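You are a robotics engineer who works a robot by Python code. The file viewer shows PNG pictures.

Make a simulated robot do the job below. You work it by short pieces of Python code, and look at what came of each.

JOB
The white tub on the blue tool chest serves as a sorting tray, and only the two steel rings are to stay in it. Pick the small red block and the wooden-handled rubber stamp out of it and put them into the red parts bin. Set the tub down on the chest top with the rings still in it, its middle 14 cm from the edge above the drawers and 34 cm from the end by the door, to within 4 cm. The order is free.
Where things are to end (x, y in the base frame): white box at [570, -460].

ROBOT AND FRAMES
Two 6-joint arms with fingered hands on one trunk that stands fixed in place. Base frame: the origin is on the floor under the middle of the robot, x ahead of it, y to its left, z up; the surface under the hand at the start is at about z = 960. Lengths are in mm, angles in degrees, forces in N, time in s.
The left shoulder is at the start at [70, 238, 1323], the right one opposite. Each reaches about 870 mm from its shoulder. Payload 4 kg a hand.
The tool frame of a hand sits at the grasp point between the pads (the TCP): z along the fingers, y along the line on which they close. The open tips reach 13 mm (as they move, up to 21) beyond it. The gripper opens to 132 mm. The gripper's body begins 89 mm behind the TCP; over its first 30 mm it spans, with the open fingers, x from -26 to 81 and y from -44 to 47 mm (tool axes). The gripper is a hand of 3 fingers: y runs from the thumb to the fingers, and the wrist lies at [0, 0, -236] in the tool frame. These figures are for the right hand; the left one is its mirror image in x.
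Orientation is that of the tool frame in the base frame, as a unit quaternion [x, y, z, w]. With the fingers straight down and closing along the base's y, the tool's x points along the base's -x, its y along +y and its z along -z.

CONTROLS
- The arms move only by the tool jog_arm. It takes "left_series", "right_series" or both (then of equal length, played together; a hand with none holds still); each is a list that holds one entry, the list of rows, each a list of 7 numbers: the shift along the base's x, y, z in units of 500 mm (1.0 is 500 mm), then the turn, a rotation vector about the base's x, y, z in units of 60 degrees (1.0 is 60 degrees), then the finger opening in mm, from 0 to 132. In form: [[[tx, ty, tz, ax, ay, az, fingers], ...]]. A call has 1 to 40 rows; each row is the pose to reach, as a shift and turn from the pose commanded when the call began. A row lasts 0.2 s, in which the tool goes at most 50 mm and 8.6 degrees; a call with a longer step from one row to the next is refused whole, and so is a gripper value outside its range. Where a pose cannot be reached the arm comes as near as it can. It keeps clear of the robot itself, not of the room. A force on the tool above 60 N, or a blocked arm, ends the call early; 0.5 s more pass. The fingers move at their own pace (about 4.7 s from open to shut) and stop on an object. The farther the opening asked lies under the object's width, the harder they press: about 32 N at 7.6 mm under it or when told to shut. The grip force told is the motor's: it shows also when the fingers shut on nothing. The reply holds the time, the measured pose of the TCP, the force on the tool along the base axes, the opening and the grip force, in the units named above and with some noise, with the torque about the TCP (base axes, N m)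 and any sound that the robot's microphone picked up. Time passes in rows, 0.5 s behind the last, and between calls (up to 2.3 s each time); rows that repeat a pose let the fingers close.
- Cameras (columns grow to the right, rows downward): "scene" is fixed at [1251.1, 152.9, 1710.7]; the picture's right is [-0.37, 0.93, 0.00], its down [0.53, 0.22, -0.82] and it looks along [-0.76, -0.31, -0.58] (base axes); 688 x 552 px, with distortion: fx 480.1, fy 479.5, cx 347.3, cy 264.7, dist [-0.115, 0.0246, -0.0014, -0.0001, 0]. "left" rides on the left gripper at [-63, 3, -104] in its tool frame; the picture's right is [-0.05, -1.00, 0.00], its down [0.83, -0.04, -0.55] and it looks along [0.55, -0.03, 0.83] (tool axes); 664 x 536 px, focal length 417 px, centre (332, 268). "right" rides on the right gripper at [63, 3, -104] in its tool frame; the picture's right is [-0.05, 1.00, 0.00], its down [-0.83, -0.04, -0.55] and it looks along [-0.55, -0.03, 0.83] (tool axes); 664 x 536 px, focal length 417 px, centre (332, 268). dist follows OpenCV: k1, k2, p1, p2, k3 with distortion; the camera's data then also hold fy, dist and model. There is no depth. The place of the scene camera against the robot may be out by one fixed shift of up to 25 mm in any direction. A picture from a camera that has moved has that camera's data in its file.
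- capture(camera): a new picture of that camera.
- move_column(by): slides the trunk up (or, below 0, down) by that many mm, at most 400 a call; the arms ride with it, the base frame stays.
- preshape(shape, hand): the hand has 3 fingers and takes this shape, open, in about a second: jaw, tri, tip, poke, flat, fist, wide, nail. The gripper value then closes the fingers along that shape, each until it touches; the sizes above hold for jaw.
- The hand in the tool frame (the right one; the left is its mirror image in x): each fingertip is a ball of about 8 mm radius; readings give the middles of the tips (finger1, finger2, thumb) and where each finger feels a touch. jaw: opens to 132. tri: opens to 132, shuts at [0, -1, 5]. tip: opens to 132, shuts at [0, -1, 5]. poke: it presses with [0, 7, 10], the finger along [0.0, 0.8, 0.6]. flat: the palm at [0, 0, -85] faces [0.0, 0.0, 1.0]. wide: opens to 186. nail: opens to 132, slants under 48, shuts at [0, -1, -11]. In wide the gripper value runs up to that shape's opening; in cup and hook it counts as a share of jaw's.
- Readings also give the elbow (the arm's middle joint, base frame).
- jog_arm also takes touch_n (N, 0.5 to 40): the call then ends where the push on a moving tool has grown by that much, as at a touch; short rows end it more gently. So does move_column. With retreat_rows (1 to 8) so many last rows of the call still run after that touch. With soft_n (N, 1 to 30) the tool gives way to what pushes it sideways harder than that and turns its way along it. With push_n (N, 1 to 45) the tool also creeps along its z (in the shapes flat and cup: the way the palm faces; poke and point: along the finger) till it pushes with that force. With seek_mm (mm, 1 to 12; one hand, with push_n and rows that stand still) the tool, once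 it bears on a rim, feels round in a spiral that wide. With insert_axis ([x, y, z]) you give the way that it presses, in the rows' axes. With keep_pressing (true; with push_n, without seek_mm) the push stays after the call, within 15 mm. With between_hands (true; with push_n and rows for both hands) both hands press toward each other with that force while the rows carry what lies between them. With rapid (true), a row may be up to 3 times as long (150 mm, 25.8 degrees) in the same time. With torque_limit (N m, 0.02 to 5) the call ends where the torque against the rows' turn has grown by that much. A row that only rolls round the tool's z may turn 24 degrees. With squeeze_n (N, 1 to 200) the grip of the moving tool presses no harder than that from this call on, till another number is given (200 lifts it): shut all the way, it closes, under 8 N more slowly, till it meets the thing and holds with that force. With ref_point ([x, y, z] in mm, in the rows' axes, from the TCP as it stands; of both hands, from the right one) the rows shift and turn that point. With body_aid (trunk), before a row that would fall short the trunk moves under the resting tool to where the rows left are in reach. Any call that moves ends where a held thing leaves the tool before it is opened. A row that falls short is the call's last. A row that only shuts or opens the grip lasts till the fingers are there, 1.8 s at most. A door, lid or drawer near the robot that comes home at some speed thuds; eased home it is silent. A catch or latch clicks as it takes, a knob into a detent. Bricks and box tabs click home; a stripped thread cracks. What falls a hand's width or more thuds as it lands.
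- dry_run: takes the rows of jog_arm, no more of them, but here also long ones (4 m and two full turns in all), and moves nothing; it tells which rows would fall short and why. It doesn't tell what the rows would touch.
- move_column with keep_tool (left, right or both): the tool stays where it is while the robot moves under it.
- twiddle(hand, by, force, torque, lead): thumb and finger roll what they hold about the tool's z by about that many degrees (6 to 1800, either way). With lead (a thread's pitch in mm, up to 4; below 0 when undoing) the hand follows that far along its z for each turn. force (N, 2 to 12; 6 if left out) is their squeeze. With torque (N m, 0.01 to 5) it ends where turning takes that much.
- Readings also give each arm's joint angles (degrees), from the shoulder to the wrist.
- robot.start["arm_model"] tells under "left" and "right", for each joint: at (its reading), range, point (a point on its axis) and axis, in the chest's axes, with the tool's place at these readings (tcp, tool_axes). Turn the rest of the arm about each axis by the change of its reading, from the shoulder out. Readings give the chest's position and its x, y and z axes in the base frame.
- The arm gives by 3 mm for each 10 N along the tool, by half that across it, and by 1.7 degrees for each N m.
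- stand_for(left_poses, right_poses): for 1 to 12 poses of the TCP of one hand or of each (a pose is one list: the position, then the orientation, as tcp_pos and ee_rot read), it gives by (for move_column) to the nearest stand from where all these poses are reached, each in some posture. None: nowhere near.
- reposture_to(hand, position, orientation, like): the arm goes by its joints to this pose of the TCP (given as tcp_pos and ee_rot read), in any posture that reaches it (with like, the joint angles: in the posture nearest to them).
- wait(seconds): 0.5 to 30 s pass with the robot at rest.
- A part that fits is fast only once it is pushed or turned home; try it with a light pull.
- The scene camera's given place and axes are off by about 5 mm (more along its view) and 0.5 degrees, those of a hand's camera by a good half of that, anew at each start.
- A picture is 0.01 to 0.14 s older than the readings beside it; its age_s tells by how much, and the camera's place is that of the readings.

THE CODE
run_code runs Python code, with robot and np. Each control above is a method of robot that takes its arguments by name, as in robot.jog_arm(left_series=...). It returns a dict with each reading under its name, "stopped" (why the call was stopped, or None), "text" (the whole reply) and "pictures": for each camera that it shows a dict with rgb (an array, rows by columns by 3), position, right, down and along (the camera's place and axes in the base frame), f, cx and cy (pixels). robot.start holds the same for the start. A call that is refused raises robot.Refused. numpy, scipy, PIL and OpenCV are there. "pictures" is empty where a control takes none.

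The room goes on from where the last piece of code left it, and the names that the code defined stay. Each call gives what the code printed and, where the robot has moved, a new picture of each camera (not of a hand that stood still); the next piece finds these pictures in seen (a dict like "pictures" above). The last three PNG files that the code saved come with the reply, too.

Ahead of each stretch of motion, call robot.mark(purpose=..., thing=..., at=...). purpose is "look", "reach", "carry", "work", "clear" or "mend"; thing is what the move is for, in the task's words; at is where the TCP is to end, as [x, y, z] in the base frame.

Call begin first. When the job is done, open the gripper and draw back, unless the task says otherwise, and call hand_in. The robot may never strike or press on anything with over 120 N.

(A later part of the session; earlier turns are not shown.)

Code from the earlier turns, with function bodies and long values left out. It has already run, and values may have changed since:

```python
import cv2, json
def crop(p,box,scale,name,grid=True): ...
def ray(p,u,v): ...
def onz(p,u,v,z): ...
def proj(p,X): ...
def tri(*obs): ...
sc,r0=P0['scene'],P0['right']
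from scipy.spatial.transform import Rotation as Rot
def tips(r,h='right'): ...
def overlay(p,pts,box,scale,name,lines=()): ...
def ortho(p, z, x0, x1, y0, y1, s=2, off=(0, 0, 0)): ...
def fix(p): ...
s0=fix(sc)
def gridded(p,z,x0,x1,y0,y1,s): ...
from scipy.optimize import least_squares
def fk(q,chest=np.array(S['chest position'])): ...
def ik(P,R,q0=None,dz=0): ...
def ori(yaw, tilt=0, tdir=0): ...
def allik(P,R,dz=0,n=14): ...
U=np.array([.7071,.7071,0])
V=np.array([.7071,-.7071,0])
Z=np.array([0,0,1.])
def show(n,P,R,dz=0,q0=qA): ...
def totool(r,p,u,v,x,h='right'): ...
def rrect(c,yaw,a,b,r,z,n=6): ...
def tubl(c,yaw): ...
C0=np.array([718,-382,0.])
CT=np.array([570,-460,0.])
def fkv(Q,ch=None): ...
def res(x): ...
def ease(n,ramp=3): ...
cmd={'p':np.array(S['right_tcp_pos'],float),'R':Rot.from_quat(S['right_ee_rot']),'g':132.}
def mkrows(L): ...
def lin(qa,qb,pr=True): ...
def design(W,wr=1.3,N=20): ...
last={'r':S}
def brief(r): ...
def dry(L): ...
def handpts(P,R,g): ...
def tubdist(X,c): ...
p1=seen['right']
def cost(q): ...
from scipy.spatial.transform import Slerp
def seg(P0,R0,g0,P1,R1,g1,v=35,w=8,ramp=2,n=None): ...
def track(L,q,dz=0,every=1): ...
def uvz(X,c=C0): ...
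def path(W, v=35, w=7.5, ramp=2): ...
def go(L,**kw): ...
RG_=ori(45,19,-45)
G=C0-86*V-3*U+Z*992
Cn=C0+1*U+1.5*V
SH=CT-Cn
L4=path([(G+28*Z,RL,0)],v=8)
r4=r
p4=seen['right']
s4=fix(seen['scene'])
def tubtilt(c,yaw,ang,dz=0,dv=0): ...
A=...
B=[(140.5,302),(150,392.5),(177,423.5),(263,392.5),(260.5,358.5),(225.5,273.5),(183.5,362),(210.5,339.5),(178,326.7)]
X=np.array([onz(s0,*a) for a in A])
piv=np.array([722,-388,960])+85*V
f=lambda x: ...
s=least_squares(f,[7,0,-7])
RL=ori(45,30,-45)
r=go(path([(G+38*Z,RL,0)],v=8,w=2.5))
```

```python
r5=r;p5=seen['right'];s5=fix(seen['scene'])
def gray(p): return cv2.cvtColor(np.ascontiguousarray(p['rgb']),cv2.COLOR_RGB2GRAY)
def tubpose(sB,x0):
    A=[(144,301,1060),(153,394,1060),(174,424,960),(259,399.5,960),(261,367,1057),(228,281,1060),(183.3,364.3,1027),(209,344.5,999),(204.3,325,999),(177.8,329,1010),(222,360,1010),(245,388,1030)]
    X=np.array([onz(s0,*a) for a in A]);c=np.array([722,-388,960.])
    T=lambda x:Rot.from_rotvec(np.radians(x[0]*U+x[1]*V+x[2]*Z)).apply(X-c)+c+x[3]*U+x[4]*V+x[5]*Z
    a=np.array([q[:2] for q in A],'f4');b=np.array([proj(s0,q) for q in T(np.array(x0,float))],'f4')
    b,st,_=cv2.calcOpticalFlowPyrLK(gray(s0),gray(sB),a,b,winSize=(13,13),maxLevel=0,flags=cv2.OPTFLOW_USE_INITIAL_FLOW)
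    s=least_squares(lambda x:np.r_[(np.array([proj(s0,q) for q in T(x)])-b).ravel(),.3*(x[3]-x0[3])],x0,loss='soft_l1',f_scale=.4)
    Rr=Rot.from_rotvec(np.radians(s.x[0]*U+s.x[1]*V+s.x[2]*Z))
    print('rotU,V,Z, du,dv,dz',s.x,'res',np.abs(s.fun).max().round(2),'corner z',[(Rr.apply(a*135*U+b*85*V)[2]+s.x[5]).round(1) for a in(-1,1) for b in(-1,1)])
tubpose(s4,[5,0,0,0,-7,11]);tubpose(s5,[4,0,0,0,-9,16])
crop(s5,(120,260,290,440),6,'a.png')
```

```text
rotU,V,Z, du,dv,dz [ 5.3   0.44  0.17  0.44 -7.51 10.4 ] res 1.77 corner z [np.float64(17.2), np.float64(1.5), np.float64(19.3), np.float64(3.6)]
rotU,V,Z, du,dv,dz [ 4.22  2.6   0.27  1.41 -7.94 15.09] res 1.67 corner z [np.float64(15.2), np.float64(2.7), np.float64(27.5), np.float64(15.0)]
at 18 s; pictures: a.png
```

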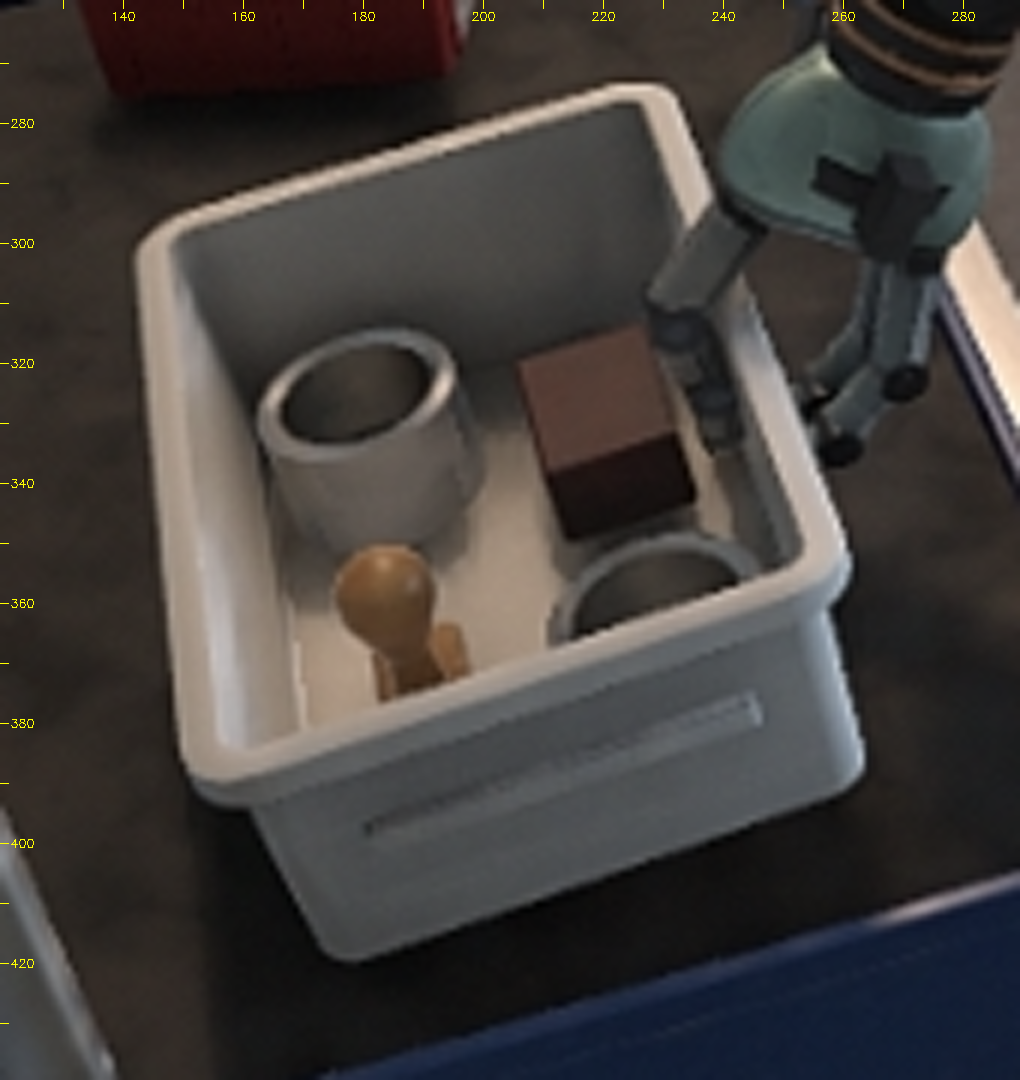

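```python
def col(by,**kw):
    r=robot.move_column(by=by,**kw);last['r']=r;brief(r)
    if not kw.get('keep_tool'): cmd['p']=cmd['p']+Z*by
    return r
r=col(15);print(r['right_fingertips'],r.get('right_touch'))
s6=fix(robot.capture(camera='scene')['pictures']['scene'])
tubpose(s6,[4.5,3,0,1.5,-8,29])
```

```text
t 18.8 stop None pos [654.9, -323.2, 1040.7] F [0.4, -1.5, -25.3] T [1.43, 1.01, 0.01] w 0.8 gf 31.4 q [37.2, 0.4, 0.0, 86.5, -20.3, -101.3, -143.0] chest [8.7, -1.3, 1336.7]
[[11.8, 16.7, 8.1], [-12.1, 16.6, 7.9], [-0.9, -3.4, 2.1]] [[11.3, 14.2, 13.6], [-11.5, 15.1, 12.2], [0.3, -9.7, -19.4]]
rotU,V,Z, du,dv,dz [ 4.53  2.96  0.08  2.44 -9.63 29.98] res 4.17 corner z [np.float64(29.7), np.float64(16.3), np.float64(43.7), np.float64(30.2)]
at 19 s; pictures: scene, right, left
```

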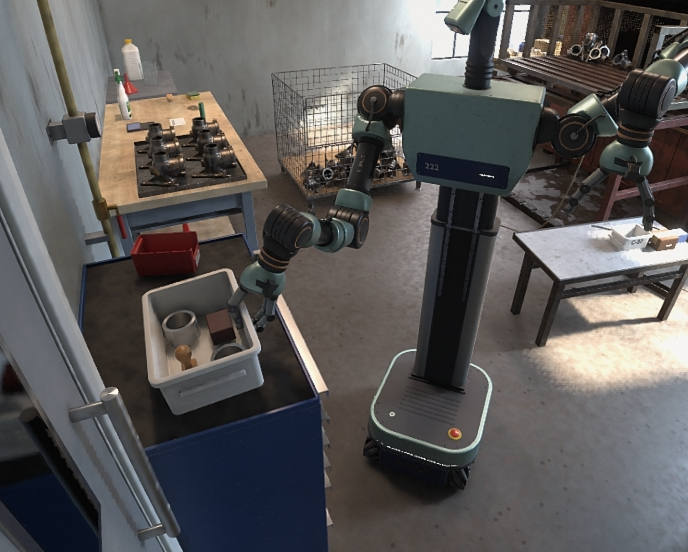

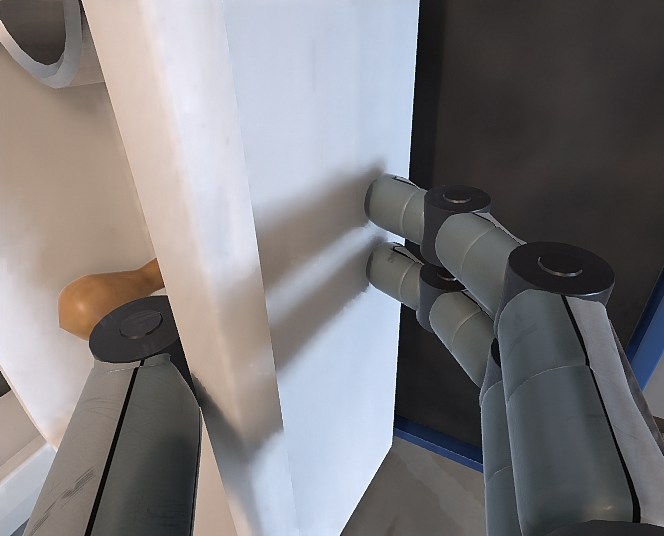

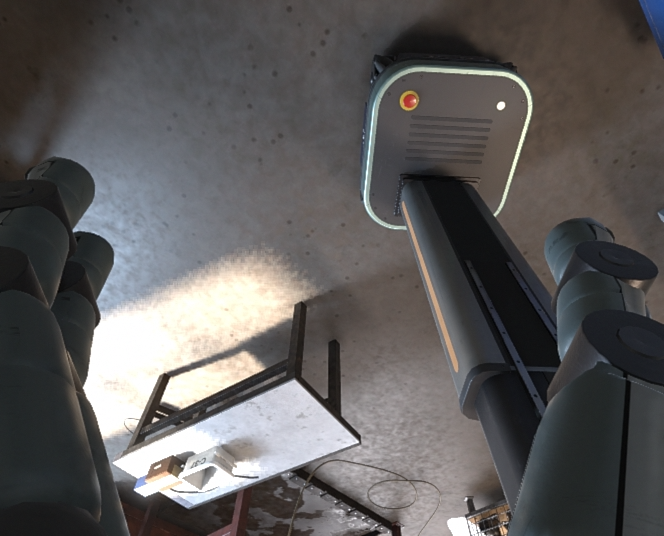

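```python
GE=G+SH+5*V
print(cmd['p'],GE)
La=path([(GE+Z*50,RL,0)],v=22,ramp=3)
sv=dict(cmd);cmd.update(p=La[-1][0])
Lb_=path([(GE+Z*33,ori(45,29,-45),0),(GE+Z*6,ori(45,21,-45),0)],v=7,w=2.2,ramp=1);cmd.update(sv)
if dry(La+Lb_): r=go(La+Lb_)
```

```text
[ 655.07 -323.31 1045.  ] [ 508.84 -404.49  992.  ]
every row is in reach
t 23.0 stop None pos [509.6, -404.1, 1002.4] F [-0.4, -0.1, -6.3] T [0.16, 0.18, -0.01] w 0.0 gf 32.1 q [14.0, 25.9, 0.0, 112.8, 9.6, -109.7, -133.1] chest [3.5, -0.6, 1338.1]
  err [0.8 0.4 4.4] [-2.2 -1.4  0.1]
   right_fingertips: [[12.2, 12.0, 6.4], [-11.5, 12.0, 6.0], [-0.9, -3.4, 2.1]]
   right_touch: [[12.2, 8.1, 9.7], [-11.4, 7.5, 7.9], [-1.0, 1.7, -0.5]]
at 23 s; pictures: scene, right, left
```

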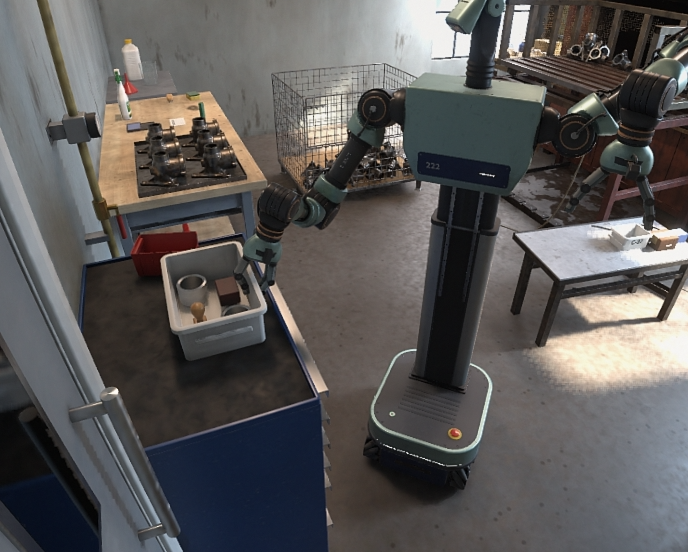

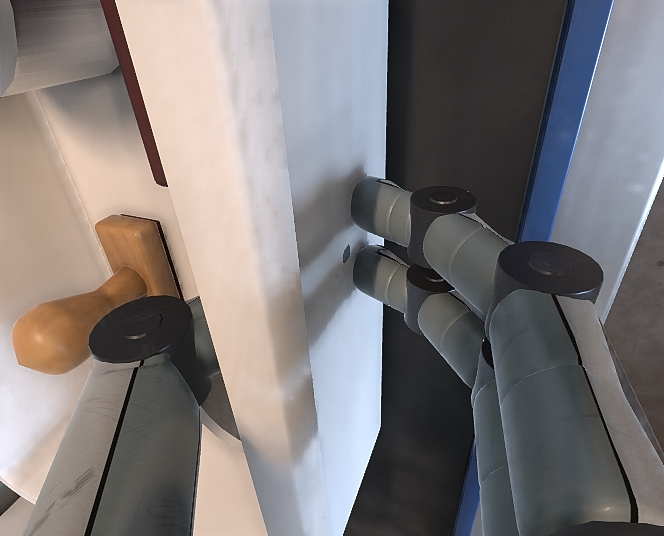

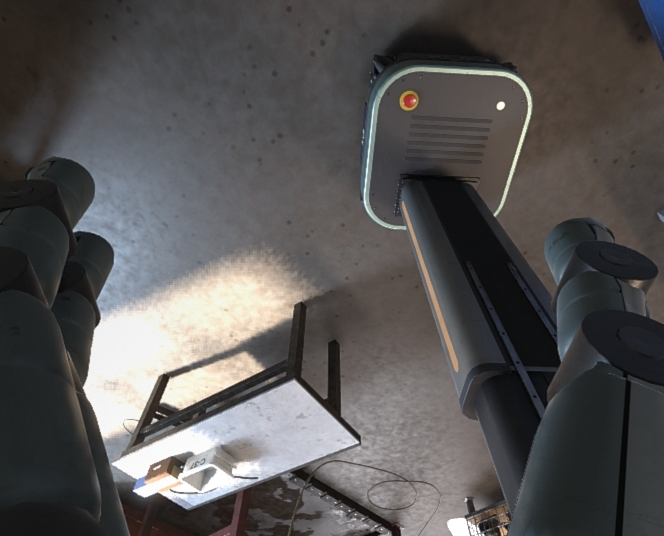

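```python
c=robot.capture(camera='scene');print(c['text'][:900])
s7=fix(c['pictures']['scene'])
overlay(s7,[],(120,215,300,375),6,'a.png',tubl((573,-465),44.5))
```

```text
taken
at 23 s; pictures: a.png
```

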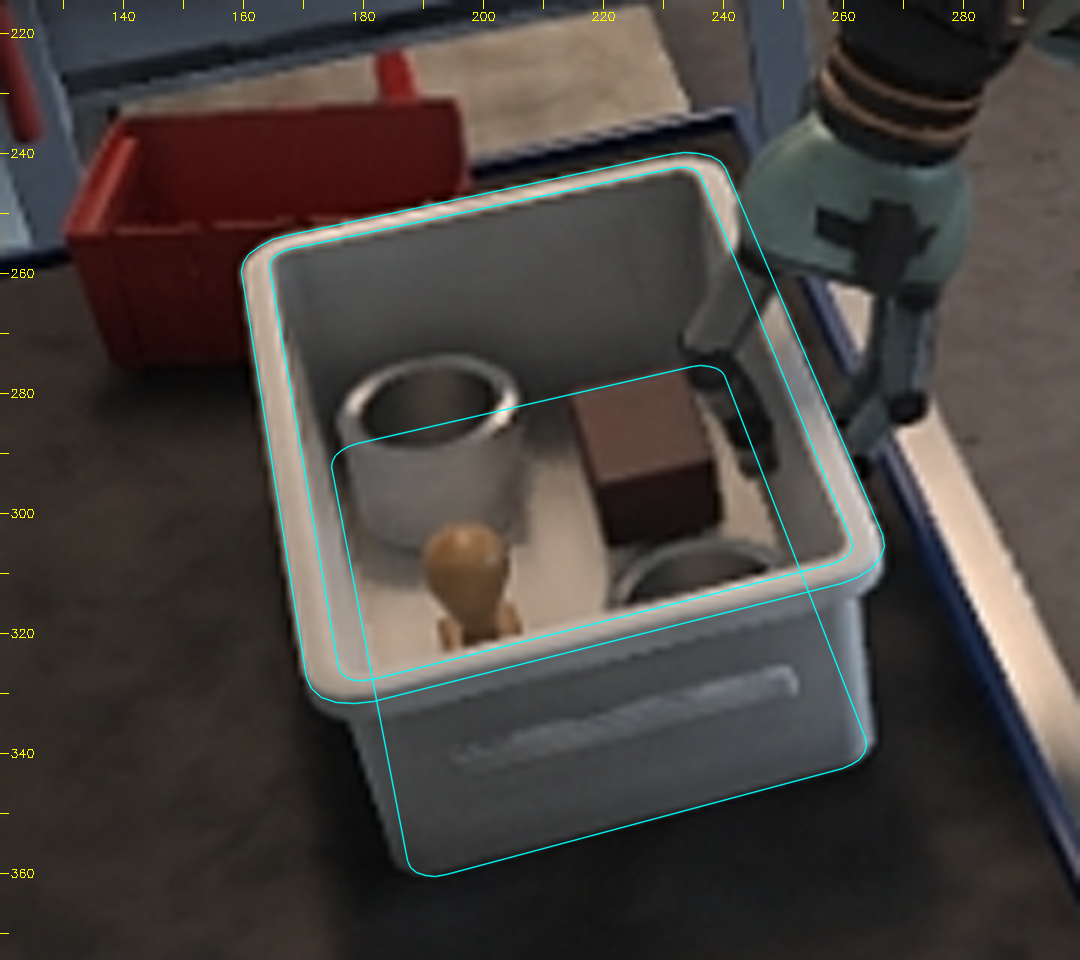

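```python
C1=np.array([571,-459.5,0.])
OUT=C1-87*V-1*U+Z*1012;RO=ori(45,19,-45)
robot.mark(purpose='clear',thing='white tub',at=(OUT+Z*90).round().tolist())
L=[(cmd['p'],cmd['R'],14)]+seg(cmd['p'],cmd['R'],14,OUT,RO,54,n=7)
if dry(L):
    r=go(L)
    if r['ok'] and r['right_grip_width']>48 and np.linalg.norm(r['right_ft_force'])<3:
        r=col(90)
```

```text
every row is in reach
t 26.5 stop None pos [509.1, -398.2, 1011.1] F [-0.3, 0.2, -0.4] T [0.0, 0.0, -0.01] w 52.3 gf 0.1 q [17.2, 27.2, 0.0, 110.8, 15.3, -113.4, -131.9] chest [3.0, -0.3, 1337.9]
  err [ 0.3  0.5 -0.9] [ 0.2 -0.  -0. ]
   right_fingertips: [[11.5, 34.6, 6.2], [-10.9, 34.6, 4.6], [0.0, -36.2, 4.2]]
t 28.2 stop None pos [507.3, -398.8, 1100.9] F [0.1, 0.7, 0.8] T [0.03, 0.01, -0.04] w 52.3 gf 0.1 q [17.1, 27.2, 0.0, 111.0, 15.4, -113.5, -131.9] chest [1.8, -0.9, 1427.6]
at 28 s; pictures: scene, right, left
```

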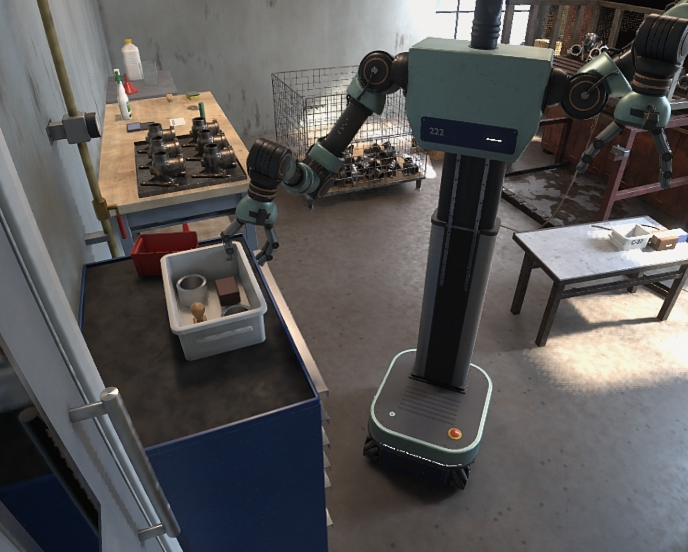

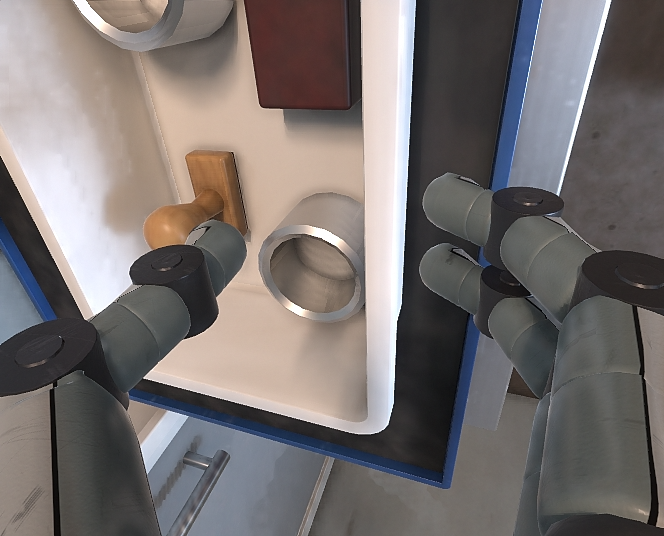

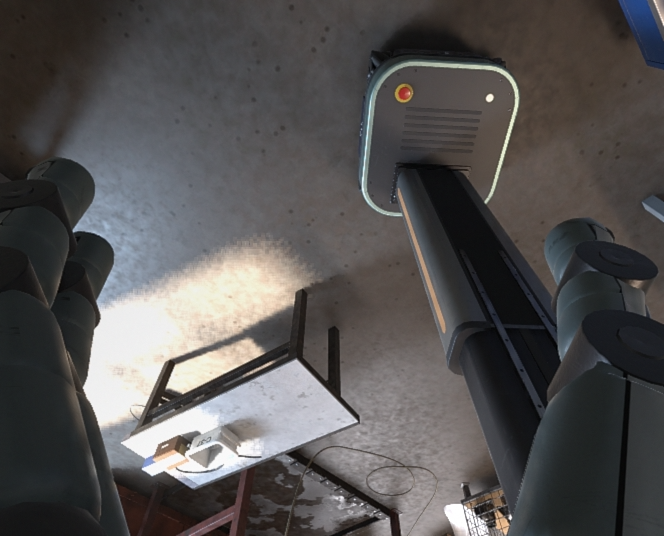

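```python
r8=r;p8=seen['right'];s8=fix(seen['scene'])
print('block end',uvz(onz(p8,259,108,999),C1),uvz(onz(p8,351,110,999),C1))
print('ring2',uvz(onz(p8,312,273,1010),C1))
print('rim',[uvz(onz(p8,*uv,1060),C1) for uv in [(360,0),(367,410),(150,381),(340,419)]])
print('chest corner',onz(p8,452,488,966),onz(p1,410,221,966))
B0=np.array([450,-690,0.]);a=np.radians(-62);BA=np.array([np.cos(a),np.sin(a),0]);BB=np.array([-BA[1],BA[0],0])
def ab(X): X=np.array(X)-B0;return np.array([X@BA,X@BB,X[2]]).round(1)
for n,uv,z in [('rim near front',(105,111),1036),('rim near back',(0,197),1036),('rim far front',(195,210),1036),('rim far mid',(122,258),1036),('lip near',(119,121),1036),('lip far',(188,200),1036),
 ('floor back near',(38,181),963),('floor back',(60,203),963),('floor back',(86,226),963),('floor far',(116,238),963),('floor far front',(192,183),963),('floor near',(110,127),963),
 ('front wall top near',(133,113),1000),('front wall top far',(197,185),1000),('nose',(142,95),990),('nose',(211,177),990),
 ('back a',(7,202),1020),('back a',(54,244),1020),('back b',(1,208),1030),('back b',(52,253),1030),('back c',(0,215),1030),('back c',(46,256),1030),('back d',(0,227),1036),('back d',(38,258),1036)]:
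    print(n,ab(onz(r0,*uv,z)))
for n,uv,z in [('s far back',(130.3,253.5),1036),('s near back',(139,234.5),1036),('s near front',(195.5,231),1036),('s far front',(191,250),1036),('s inner back near',(142,237.8),1030),('s inner back far',(135.5,252),1030),('bot far back',(139,276),960),('bot far front',(194.5,272),960)]:
    print(n,ab(onz(s0,*uv,z)))
im=r0['rgb'].astype(float);im=np.clip((im/255)**.6*255,0,255).astype('u1')
crop(im,(0,150,130,280),8,'a.png')
im=s0['rgb'].astype(float);im=np.clip((im/255)**.6*300,0,255).astype('u1')
crop(im,(120,220,210,290),11,'b.png')
```

```text
block end [-15.6 -13.  999. ] [-15.8 -62.5 999. ]
ring2 [  76.   -38.8 1010. ]
rim [array([ -61.5,  -84.8, 1060. ]), array([ 123.8,  -85.7, 1060. ]), array([ 149.7,   66.2, 1060. ]), array([ 137.7,  -69.9, 1060. ])]
chest corner [ 707.98 -120.2   966.  ] [ 716.38 -119.04  966.  ]
rim near front [ -66.1  -50.9 1036. ]
rim near back [  61.8  -47.7 1036. ]
rim far front [ -69.    44.9 1036. ]
rim far mid [  20.3   47.3 1036. ]
lip near [ -69.5  -40.5 1036. ]
lip far [ -70.2   34.9 1036. ]
floor back near [ 84.4 -43.3 963. ]
floor back [ 85.3 -16.  963. ]
floor back [ 83.7  16.2 963. ]
floor far [ 67.5  43.  963. ]
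floor far front [-45.6  37.5 963. ]
floor near [-17.7 -43.5 963. ]
front wall top near [ -64.3  -40.4 1000. ]
front wall top far [ -67.2   35.  1000. ]
nose [-76.2 -47.2 990. ]
nose [-78.5  37.5 990. ]
back a [  76.2  -42.5 1020. ]
back a [  76.4    7.3 1020. ]
back b [  76.   -41.2 1030. ]
back b [  76.4   11.6 1030. ]
back c [  82.7  -37.4 1030. ]
back c [  83.8   10.9 1030. ]
back d [  86.9  -30.  1036. ]
back d [  85.8    7.9 1036. ]
s far back [  89.5   44.6 1036. ]
s near back [  90.2  -49.5 1036. ]
s near front [ -65.2  -50.2 1036. ]
s far front [ -68.2   45.1 1036. ]
s inner back near [  81.3  -41.  1030. ]
s inner back far [  81.3   29.4 1030. ]
bot far back [ 86.9  39.8 960. ]
bot far front [-62.1  36.6 960. ]
at 28 s; pictures: a.png, b.png
```

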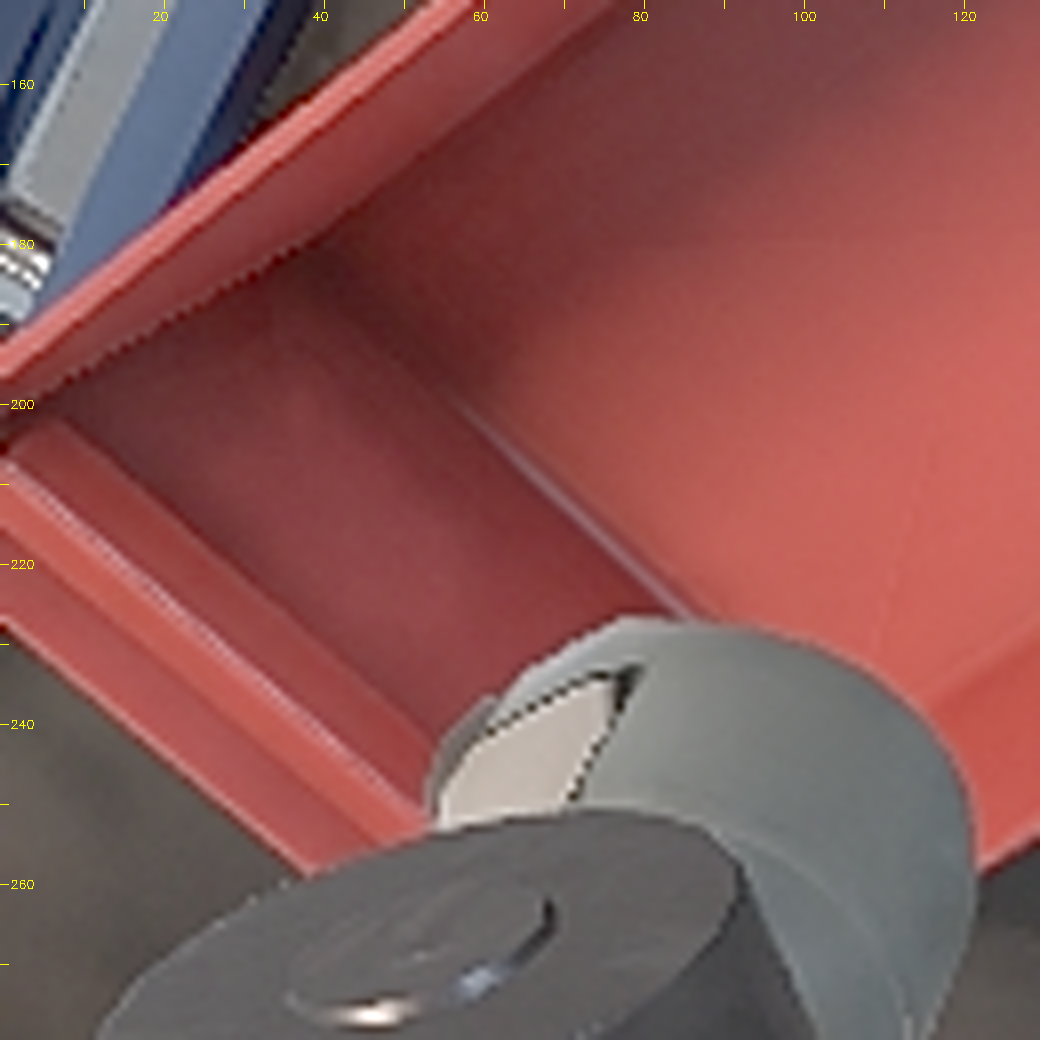

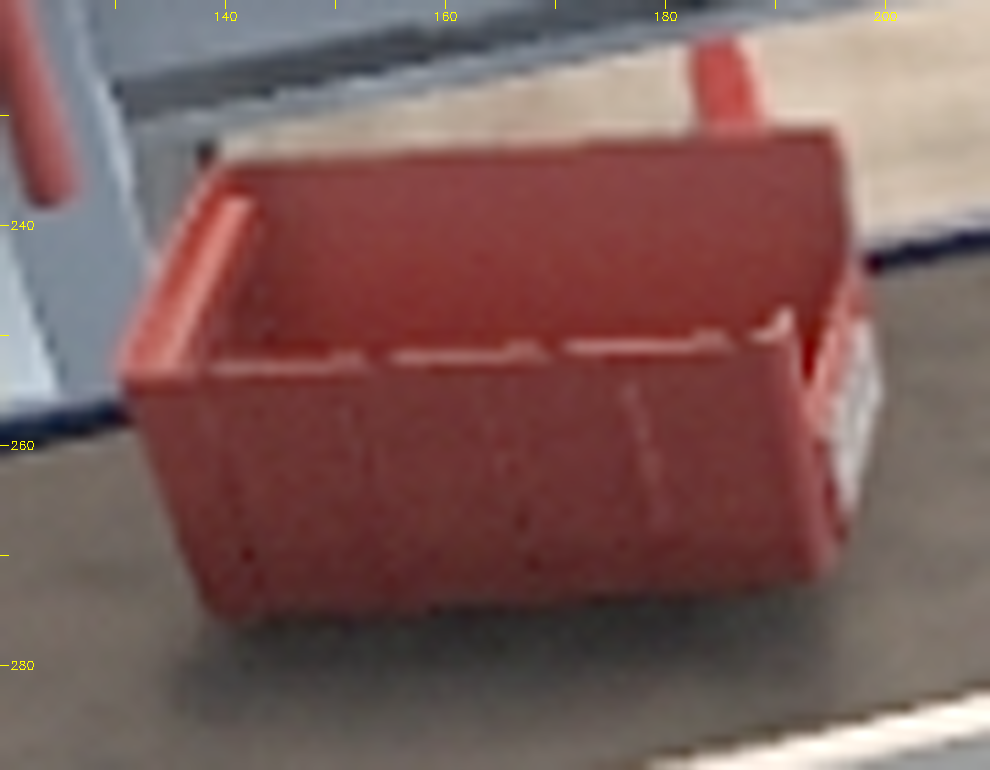

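```python
BK=C1-49*U-38*V
robot.mark(purpose='reach',thing='small red block',at=(BK+Z*987).round().tolist())
L=path([(BK+Z*1090,ori(-45,4,20),92)],v=30,w=8.2)
track(L,r8['right_joint angles'],105,2);print([int(handpts(*l)[:,2].min()) for l in L])
if dry(L): r=go(L)
```

```text
1 [ 509. -401. 1102.] [  18.   27.  110.   15. -114. -130.] 0.0 [ 186. -383. 1165.]
3 [ 509. -410. 1100.] [  19.   28.  107.   17. -115. -118.] 0.0 [ 192. -390. 1171.]
4 [ 509. -416. 1099.] [  20.   30.  105.   20. -115. -110.] 1.1 [ 195. -396. 1176.]
5 [ 509. -422. 1098.] [  21.   31.  103.   22. -115. -103.] 1.9 [ 197. -402. 1181.]
6 [ 509. -427. 1097.] [  22.   32.  101.   24. -115.  -95.] 1.9 [ 199. -407. 1186.]
7 [ 509. -433. 1096.] [  22.   33.   99.   26. -115.  -88.] 1.2 [ 201. -413. 1191.]
9 [ 509. -444. 1094.] [  24.   36.   96.   31. -114.  -74.] 0.0 [ 202. -424. 1201.]
11 [ 509. -456. 1092.] [  24.   38.   92.   37. -112.  -59.] 0.0 [ 201. -437. 1211.]
13 [ 509. -465. 1090.] [  24.   41.   90.   42. -110.  -47.] 0.0 [ 197. -448. 1219.]
14 [ 509. -467. 1090.] [  24.   42.   89.   43. -110.  -45.] 0.0 [ 196. -450. 1221.]
[1077, 1076, 1076, 1075, 1075, 1075, 1075, 1074, 1073, 1072, 1071, 1070, 1069, 1069]
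every row is in reach
t 31.3 stop None pos [510.4, -466.0, 1088.5] F [-0.2, -0.9, -0.4] T [-0.05, 0.03, 0.01] w 91.7 gf 0.0 q [23.8, 41.6, 0.0, 89.7, 42.7, -109.8, -44.7] chest [2.2, 0.6, 1427.1]
  err [ 0.9  1.3 -1.5] [-0.3  0.1 -0.1]
   right_fingertips: [[11.4, 54.6, 6.1], [-11.5, 53.2, 5.9], [1.2, -55.1, 4.8]]
at 31 s; pictures: scene, right
```

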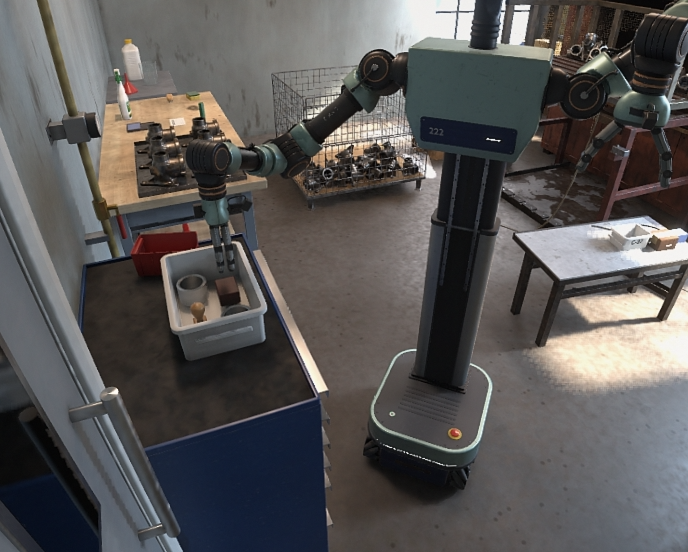

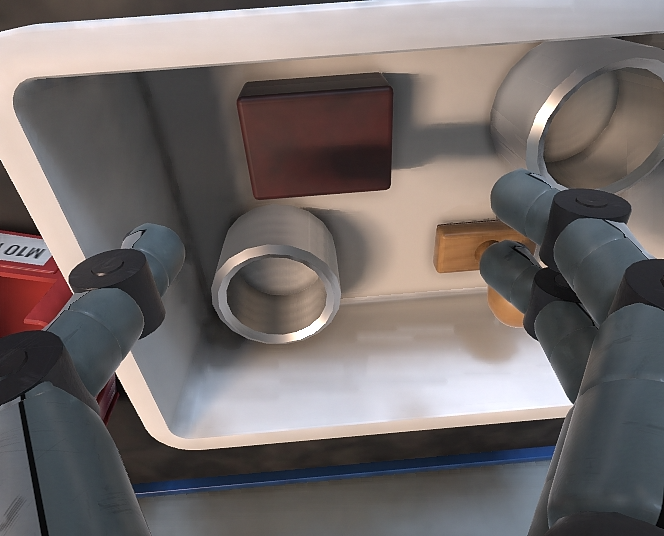

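```python
r9=r;p9=seen['right'];s9=fix(seen['scene'])
for a,b in [((259,108.5),(391,189.5)),((351.5,110.5),(393,85.5))]:
    X,e=tri((p8,*a),(p9,*b));print(uvz(X,C1),e)
X,e=tri((p8,185,153),(p9,436.5,272.5));print('stamp base top',uvz(X,C1),e)
X,e=tri((p8,233,152),(p9,437,223));print('stamp base low',uvz(X,C1),e)
for z in (996,1000): print([uvz(onz(p9,*uv,z),C1) for uv in [(236.5,97),(393,85.5),(391,189.5),(254,199.5)]])
print('rim',[uvz(onz(p9,*uv,1060),C1) for uv in [(14,105),(150,395),(60,76),(640,35),(200,437),(560,406)]])
for uv in [(109,268),(17,351)]: print(totool(r9,p9,*uv,11))
crop(p9,(200,40,560,350),3,'a.png');crop(p8,(120,60,400,340),4,'b.png')
```

```text
[ -15.9  -14.4 1001.4] [0.1, 0.1]
[-15.3 -62.2 997.5] [0.2, 0.2]
stamp base top [ 21.   60.7 973.7] [0.4, 0.4]
stamp base low [ 15.3  18.6 981.7] [0.4, 0.4]
[array([-84.5, -61.6, 996. ]), array([-15.3, -61.7, 996. ]), array([-14.8, -11.8, 996. ]), array([-84.8, -12. , 996. ])]
[array([ -83.8,  -62.4, 1000. ]), array([ -16.1,  -62.6, 1000. ]), array([ -15.5,  -13.7, 1000. ]), array([ -84.1,  -13.9, 1000. ])]
rim [array([-137.8,  -77.7, 1060. ]), array([-138.7,   53.8, 1060. ]), array([-121.7,  -84.4, 1060. ]), array([  43.9,  -84.6, 1060. ]), array([-123.7,   90.3, 1060. ]), array([  67.3,   90.5, 1060. ])]
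[ 11.   -54.21 -22.54]
[ 11.   -59.13 -49.58]
at 31 s; pictures: a.png, b.png
```

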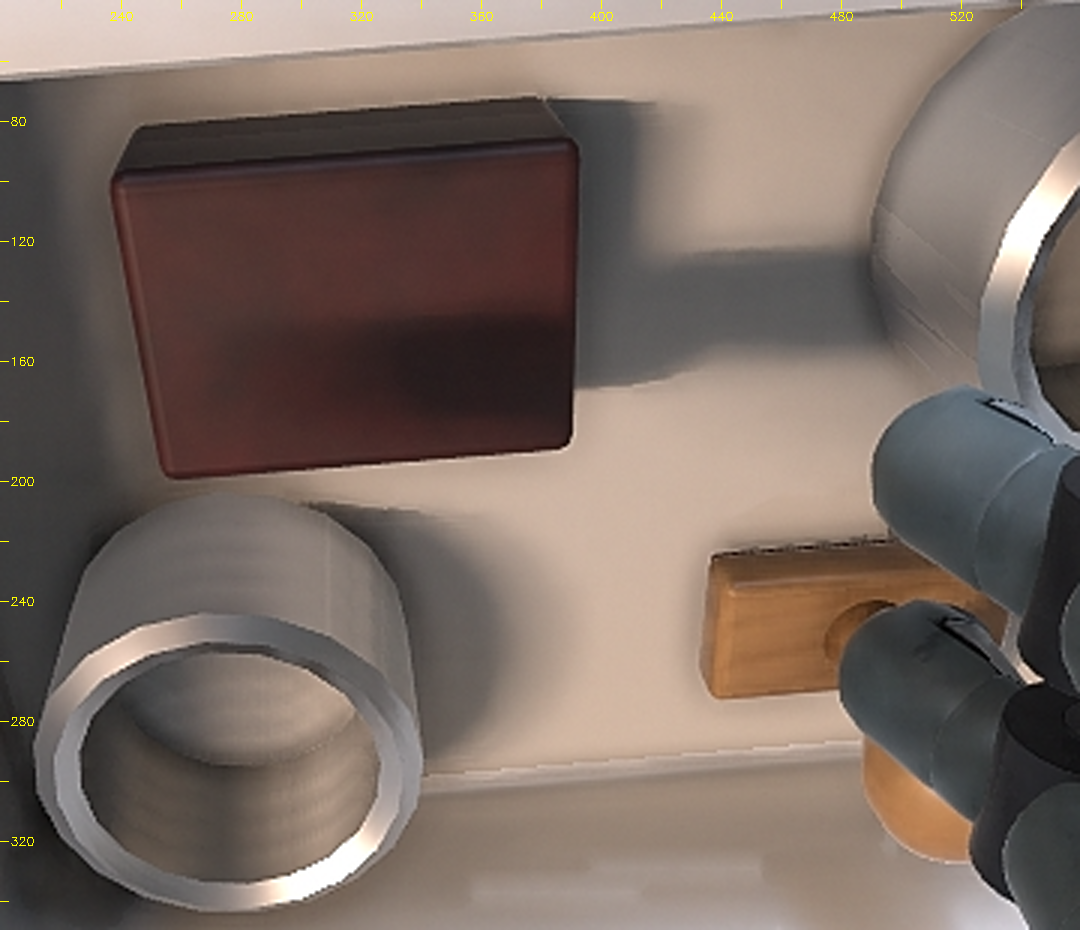

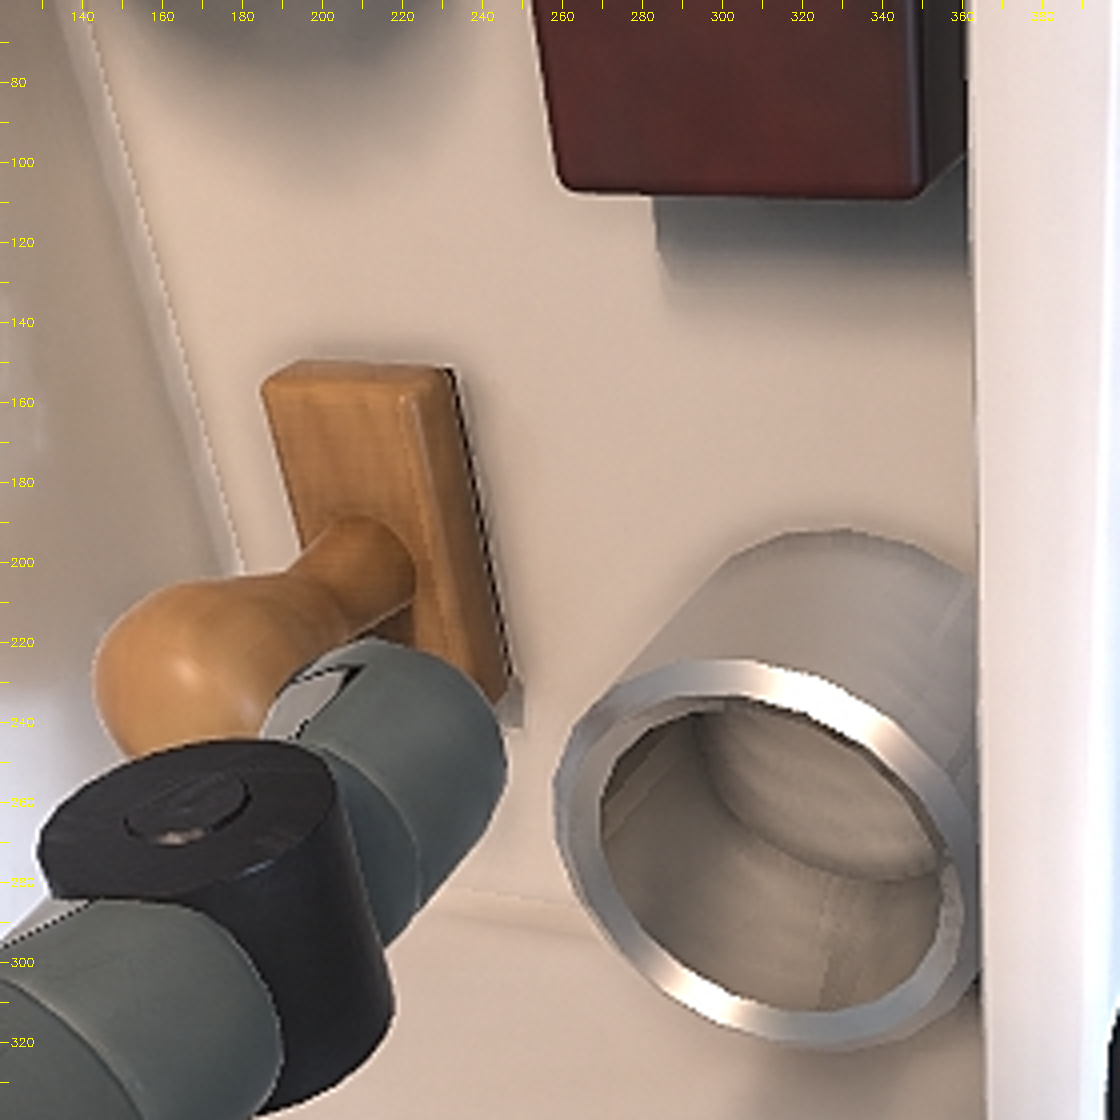

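```python
print('stamp base',[uvz(onz(p8,*uv,980),C1) for uv in [(184.5,156),(221,157)]],[uvz(onz(p9,*uv,980),C1) for uv in [(436,236),(436,272),(533,230)]],uvz(onz(p8,233,151.5,963),C1),uvz(onz(p9,437,223,963),C1))
BK=C1-50*U-38*V;RB=ori(-45,4,45)
L=path([(BK+Z*1040,RB,88),(BK+Z*987,RB,84)],v=28)
if dry(L):
    r=go(L)
    if r['ok'] and np.linalg.norm(r['right_ft_force'])<4:
        r=go([(BK+Z*987,RB,54)]*2)
```

```text
stamp base [array([ 20.4,  56.8, 980. ]), array([ 19.4,  29.3, 980. ])] [array([ 16.4,  28.3, 980. ]), array([ 18.9,  55.3, 980. ]), array([ 75.6,  29.5, 980. ])] [ 21.5  31.  963. ] [ 21.7  29.4 963. ]
every row is in reach
t 32.9 stop None pos [510.5, -467.1, 987.1] F [-0.5, 0.4, -0.1] T [0.0, 0.01, -0.01] w 83.0 gf 0.1 q [19.5, 35.6, 0.0, 78.8, 36.9, -97.8, -51.0] chest [2.5, 0.7, 1427.1]
  err [1.7 0.9 0.1] [-0.1 -0.1 -0.2]
   right_fingertips: [[11.3, 49.8, 6.5], [-13.1, 49.2, 6.1], [0.2, -50.2, 4.0]]
t 34.2 stop None pos [509.0, -468.4, 986.3] F [-0.8, -1.8, 0.7] T [0.02, -0.01, -0.02] w 62.8 gf 31.7 q [19.5, 35.7, 0.0, 78.8, 36.9, -97.6, -51.0] chest [2.3, 0.3, 1427.1]
  err [ 0.2 -0.4 -0.7] [-0.1  0.1 -0.3]
   right_fingertips: [[12.0, 39.5, 5.6], [-11.5, 39.3, 4.5], [0.1, -40.6, 4.2]]
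   right_touch: [[11.7, 34.3, 4.9], [-12.2, 33.9, 4.9], [0.0, -35.6, 4.0]]
at 34 s; pictures: scene, right
```

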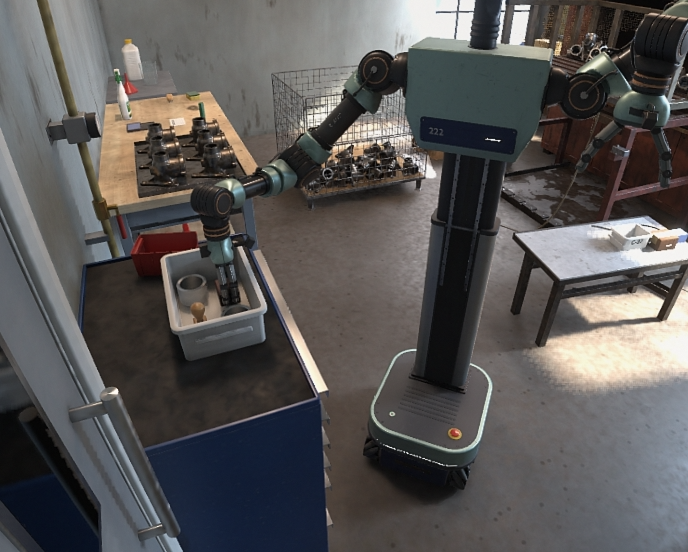

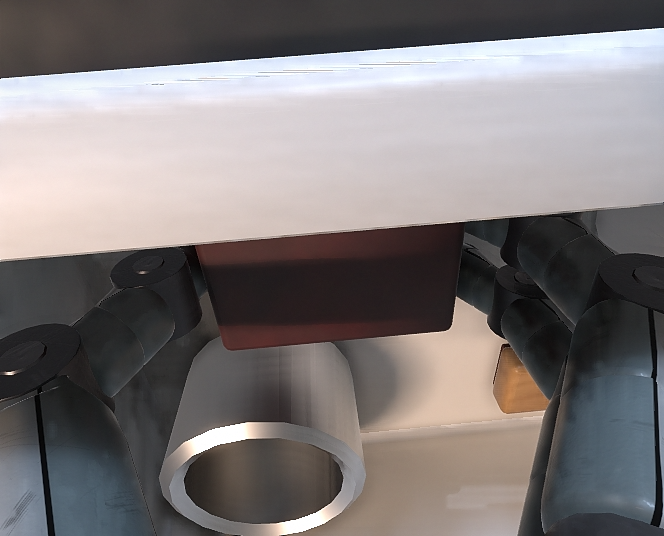

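```python
a=np.radians(-61);BA=np.array([np.cos(a),np.sin(a),0]);BB=np.array([-BA[1],BA[0],0])
RBB=ori(-151,4,-61)
HB=B0+2*BA-2*BB
robot.mark(purpose='carry',thing='small red block',at=(HB+Z*987).round().tolist())
sl=Slerp([0,1],Rot.concatenate([RB,RBB]))
L=path([(BK+Z*1075,RB,54),(BK*.88+HB*.12+Z*1106,sl(.13),54),(BK*.25+HB*.75+Z*1106,sl(.78),54),(HB+Z*1085,RBB,54)],v=28,w=8)
track(L,r['right_joint angles'],105,3)
def blkpts(P,R): return R.apply([[x,y,z] for x in(-25,25) for y in(-34,34) for z in(27,)])+P
print([(int(np.vstack([handpts(l[0],l[1],66),blkpts(l[0],l[1])])[:,2].min()),int(((handpts(l[0],l[1],66)-C1)@U).min())) for l in L])
if dry(L): r=go(L)
```

```text
1 [ 509. -468.  998.] [ 20.  36.  79.  38. -99. -51.] 0.0 [ 187. -428. 1195.]
4 [ 509. -468. 1070.] [  23.   41.   86.   43. -108.  -47.] 0.0 [ 195. -446. 1216.]
7 [ 498. -510. 1106.] [  24.   49.   86.   50. -108.  -26.] 0.0 [ 183. -479. 1246.]
10 [ 486. -556. 1106.] [  21.   55.   83.   53. -103.   -7.] 0.0 [ 167. -499. 1266.]
13 [ 473. -603. 1106.] [  21.   59.   77.   54. -100.   11.] 0.0 [ 158. -511. 1283.]
16 [ 459. -655. 1102.] [ 23.  60.  68.  53. -98.  26.] 0.0 [ 161. -516. 1294.]
19 [ 449. -693. 1085.] [ 27.  59.  58.  48. -95.  33.] 0.0 [ 172. -513. 1295.]
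[(968, -103), (989, -103), (1016, -103), (1040, -103), (1062, -106), (1076, -122), (1076, -134), (1076, -144), (1076, -154), (1076, -164), (1076, -173), (1076, -181), (1076, -190), (1076, -198), (1076, -216), (1073, -239), (1064, -263), (1058, -278), (1055, -286)]
every row is in reach
t 38.4 stop None pos [451.3, -694.5, 1082.7] F [0.3, 0.2, -8.8] T [-0.01, 0.0, 0.0] w 62.8 gf 32.3 q [26.7, 59.4, 0.0, 58.3, 48.7, -94.7, 33.6] chest [2.7, -3.1, 1426.6]
  err [ 2.1 -1.8 -2.3] [-0.   0.1 -0.2]
   right_fingertips: [[12.0, 39.5, 5.6], [-11.5, 39.3, 4.5], [0.1, -40.6, 4.2]]
   right_touch: [[11.9, 33.6, 5.1], [-12.1, 33.6, 4.9], [0.9, -35.8, 4.3]]
at 38 s; pictures: scene, right
```

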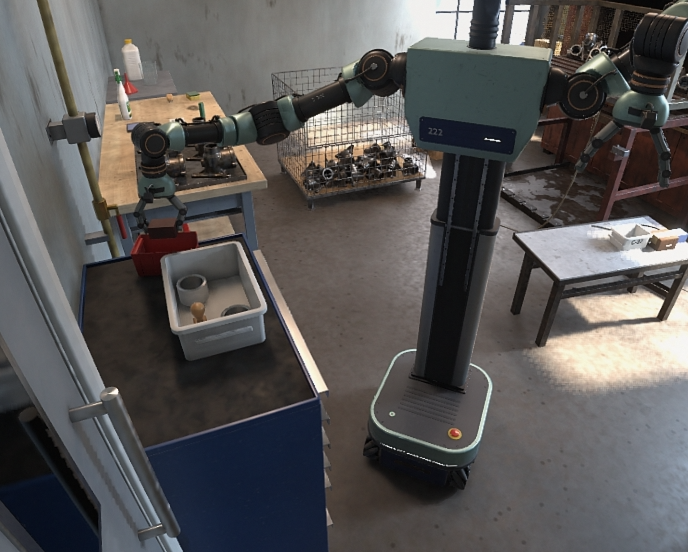

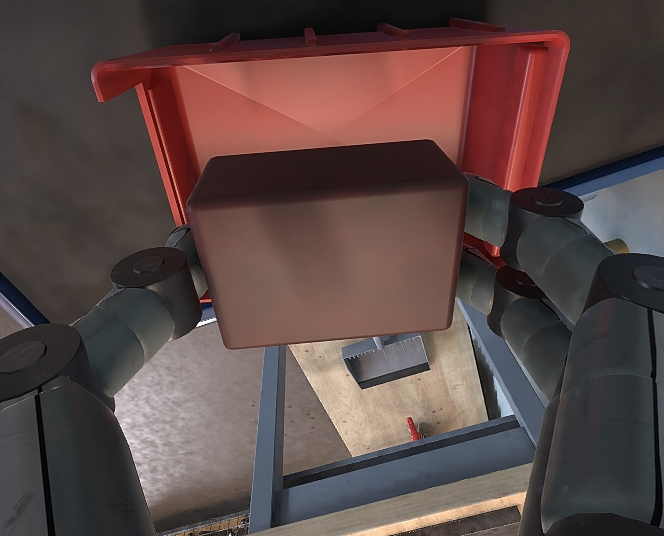

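```python
r10=r;p10=seen['right'];s10=fix(seen['scene'])
X,e=tri((p10,100,101),(r0,188,200));print('lip',ab(X),e)
X,e=tri((p10,96,65),(r0,196,210));print('corner',ab(X),e)
for n,uv,z in [('rim',(110,63),1036),('rim',(540,35),1036),('lip',(100,101),1036),('back rim',(565,60),1036),('back rim',(540,180),1036),
 ('floor front',(177,68),963),('floor front',(199,165),963),('floor back',(473,48),963),('floor back',(458,160),963),('floor X',(330,138),963),
 ('front wall top',(141,84),1000),('front wall top',(181,222),1000),('ledge',(528,50),1030),('ledge',(507,188),1030),('ledge low',(516,50),1021),('far rim',(207,300),1036),('far rim',(497,265),1036)]:
    print(n,ab(onz(p10,*uv,z)))
for uv in [(148,265),(22,354)]: print(totool(r10,p10,*uv,11))
print(totool(r10,p10,548,200,23),totool(r10,p10,656,275,23))
print('tcp',ab(r10['right_tcp_pos']),'block top',[ab(onz(p10,*uv,1095.5)) for uv in [(188,206),(468,181),(451,329),(227,349)]])
crop(p10,(70,10,330,320),3.5,'a.png');crop(p10,(380,10,600,320),3.5,'b.png')
```

```text
lip [ -67.4   34.7 1033.5] [2.0, 2.0]
corner [ -65.7   45.6 1031.5] [2.1, 2.1]
rim [ -58.6   44.3 1036. ]
rim [  81.    43.9 1036. ]
lip [ -65.7   33.3 1036. ]
back rim [  91.5   35.8 1036. ]
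back rim [  92.7   -7.4 1036. ]
floor front [-57.6  32.6 963. ]
floor front [-58.1 -15.4 963. ]
floor back [ 86.3  32.4 963. ]
floor back [ 85.4 -23.8 963. ]
floor X [ 13.8  -6.1 963. ]
front wall top [ -63.5   32.3 1000. ]
front wall top [ -63.3  -30.6 1000. ]
ledge [  80.8   38.9 1030. ]
ledge [  82.8  -12.5 1030. ]
ledge low [  80.8   38.  1021. ]
far rim [ -49.1  -52.5 1036. ]
far rim [  81.9  -46.9 1036. ]
[ 11.   -39.58 -25.  ]
[ 11.   -51.75 -52.34]
[ 23.    47.4  -25.88] [ 23.    51.72 -53.25]
tcp [   4.6   -1.  1082.7] block top [array([ -27.2,   19.6, 1095.5]), array([  39.3,   20.4, 1095.5]), array([  40.3,  -26.9, 1095.5]), array([ -27.1,  -26.9, 1095.5])]
at 38 s; pictures: a.png, b.png
```

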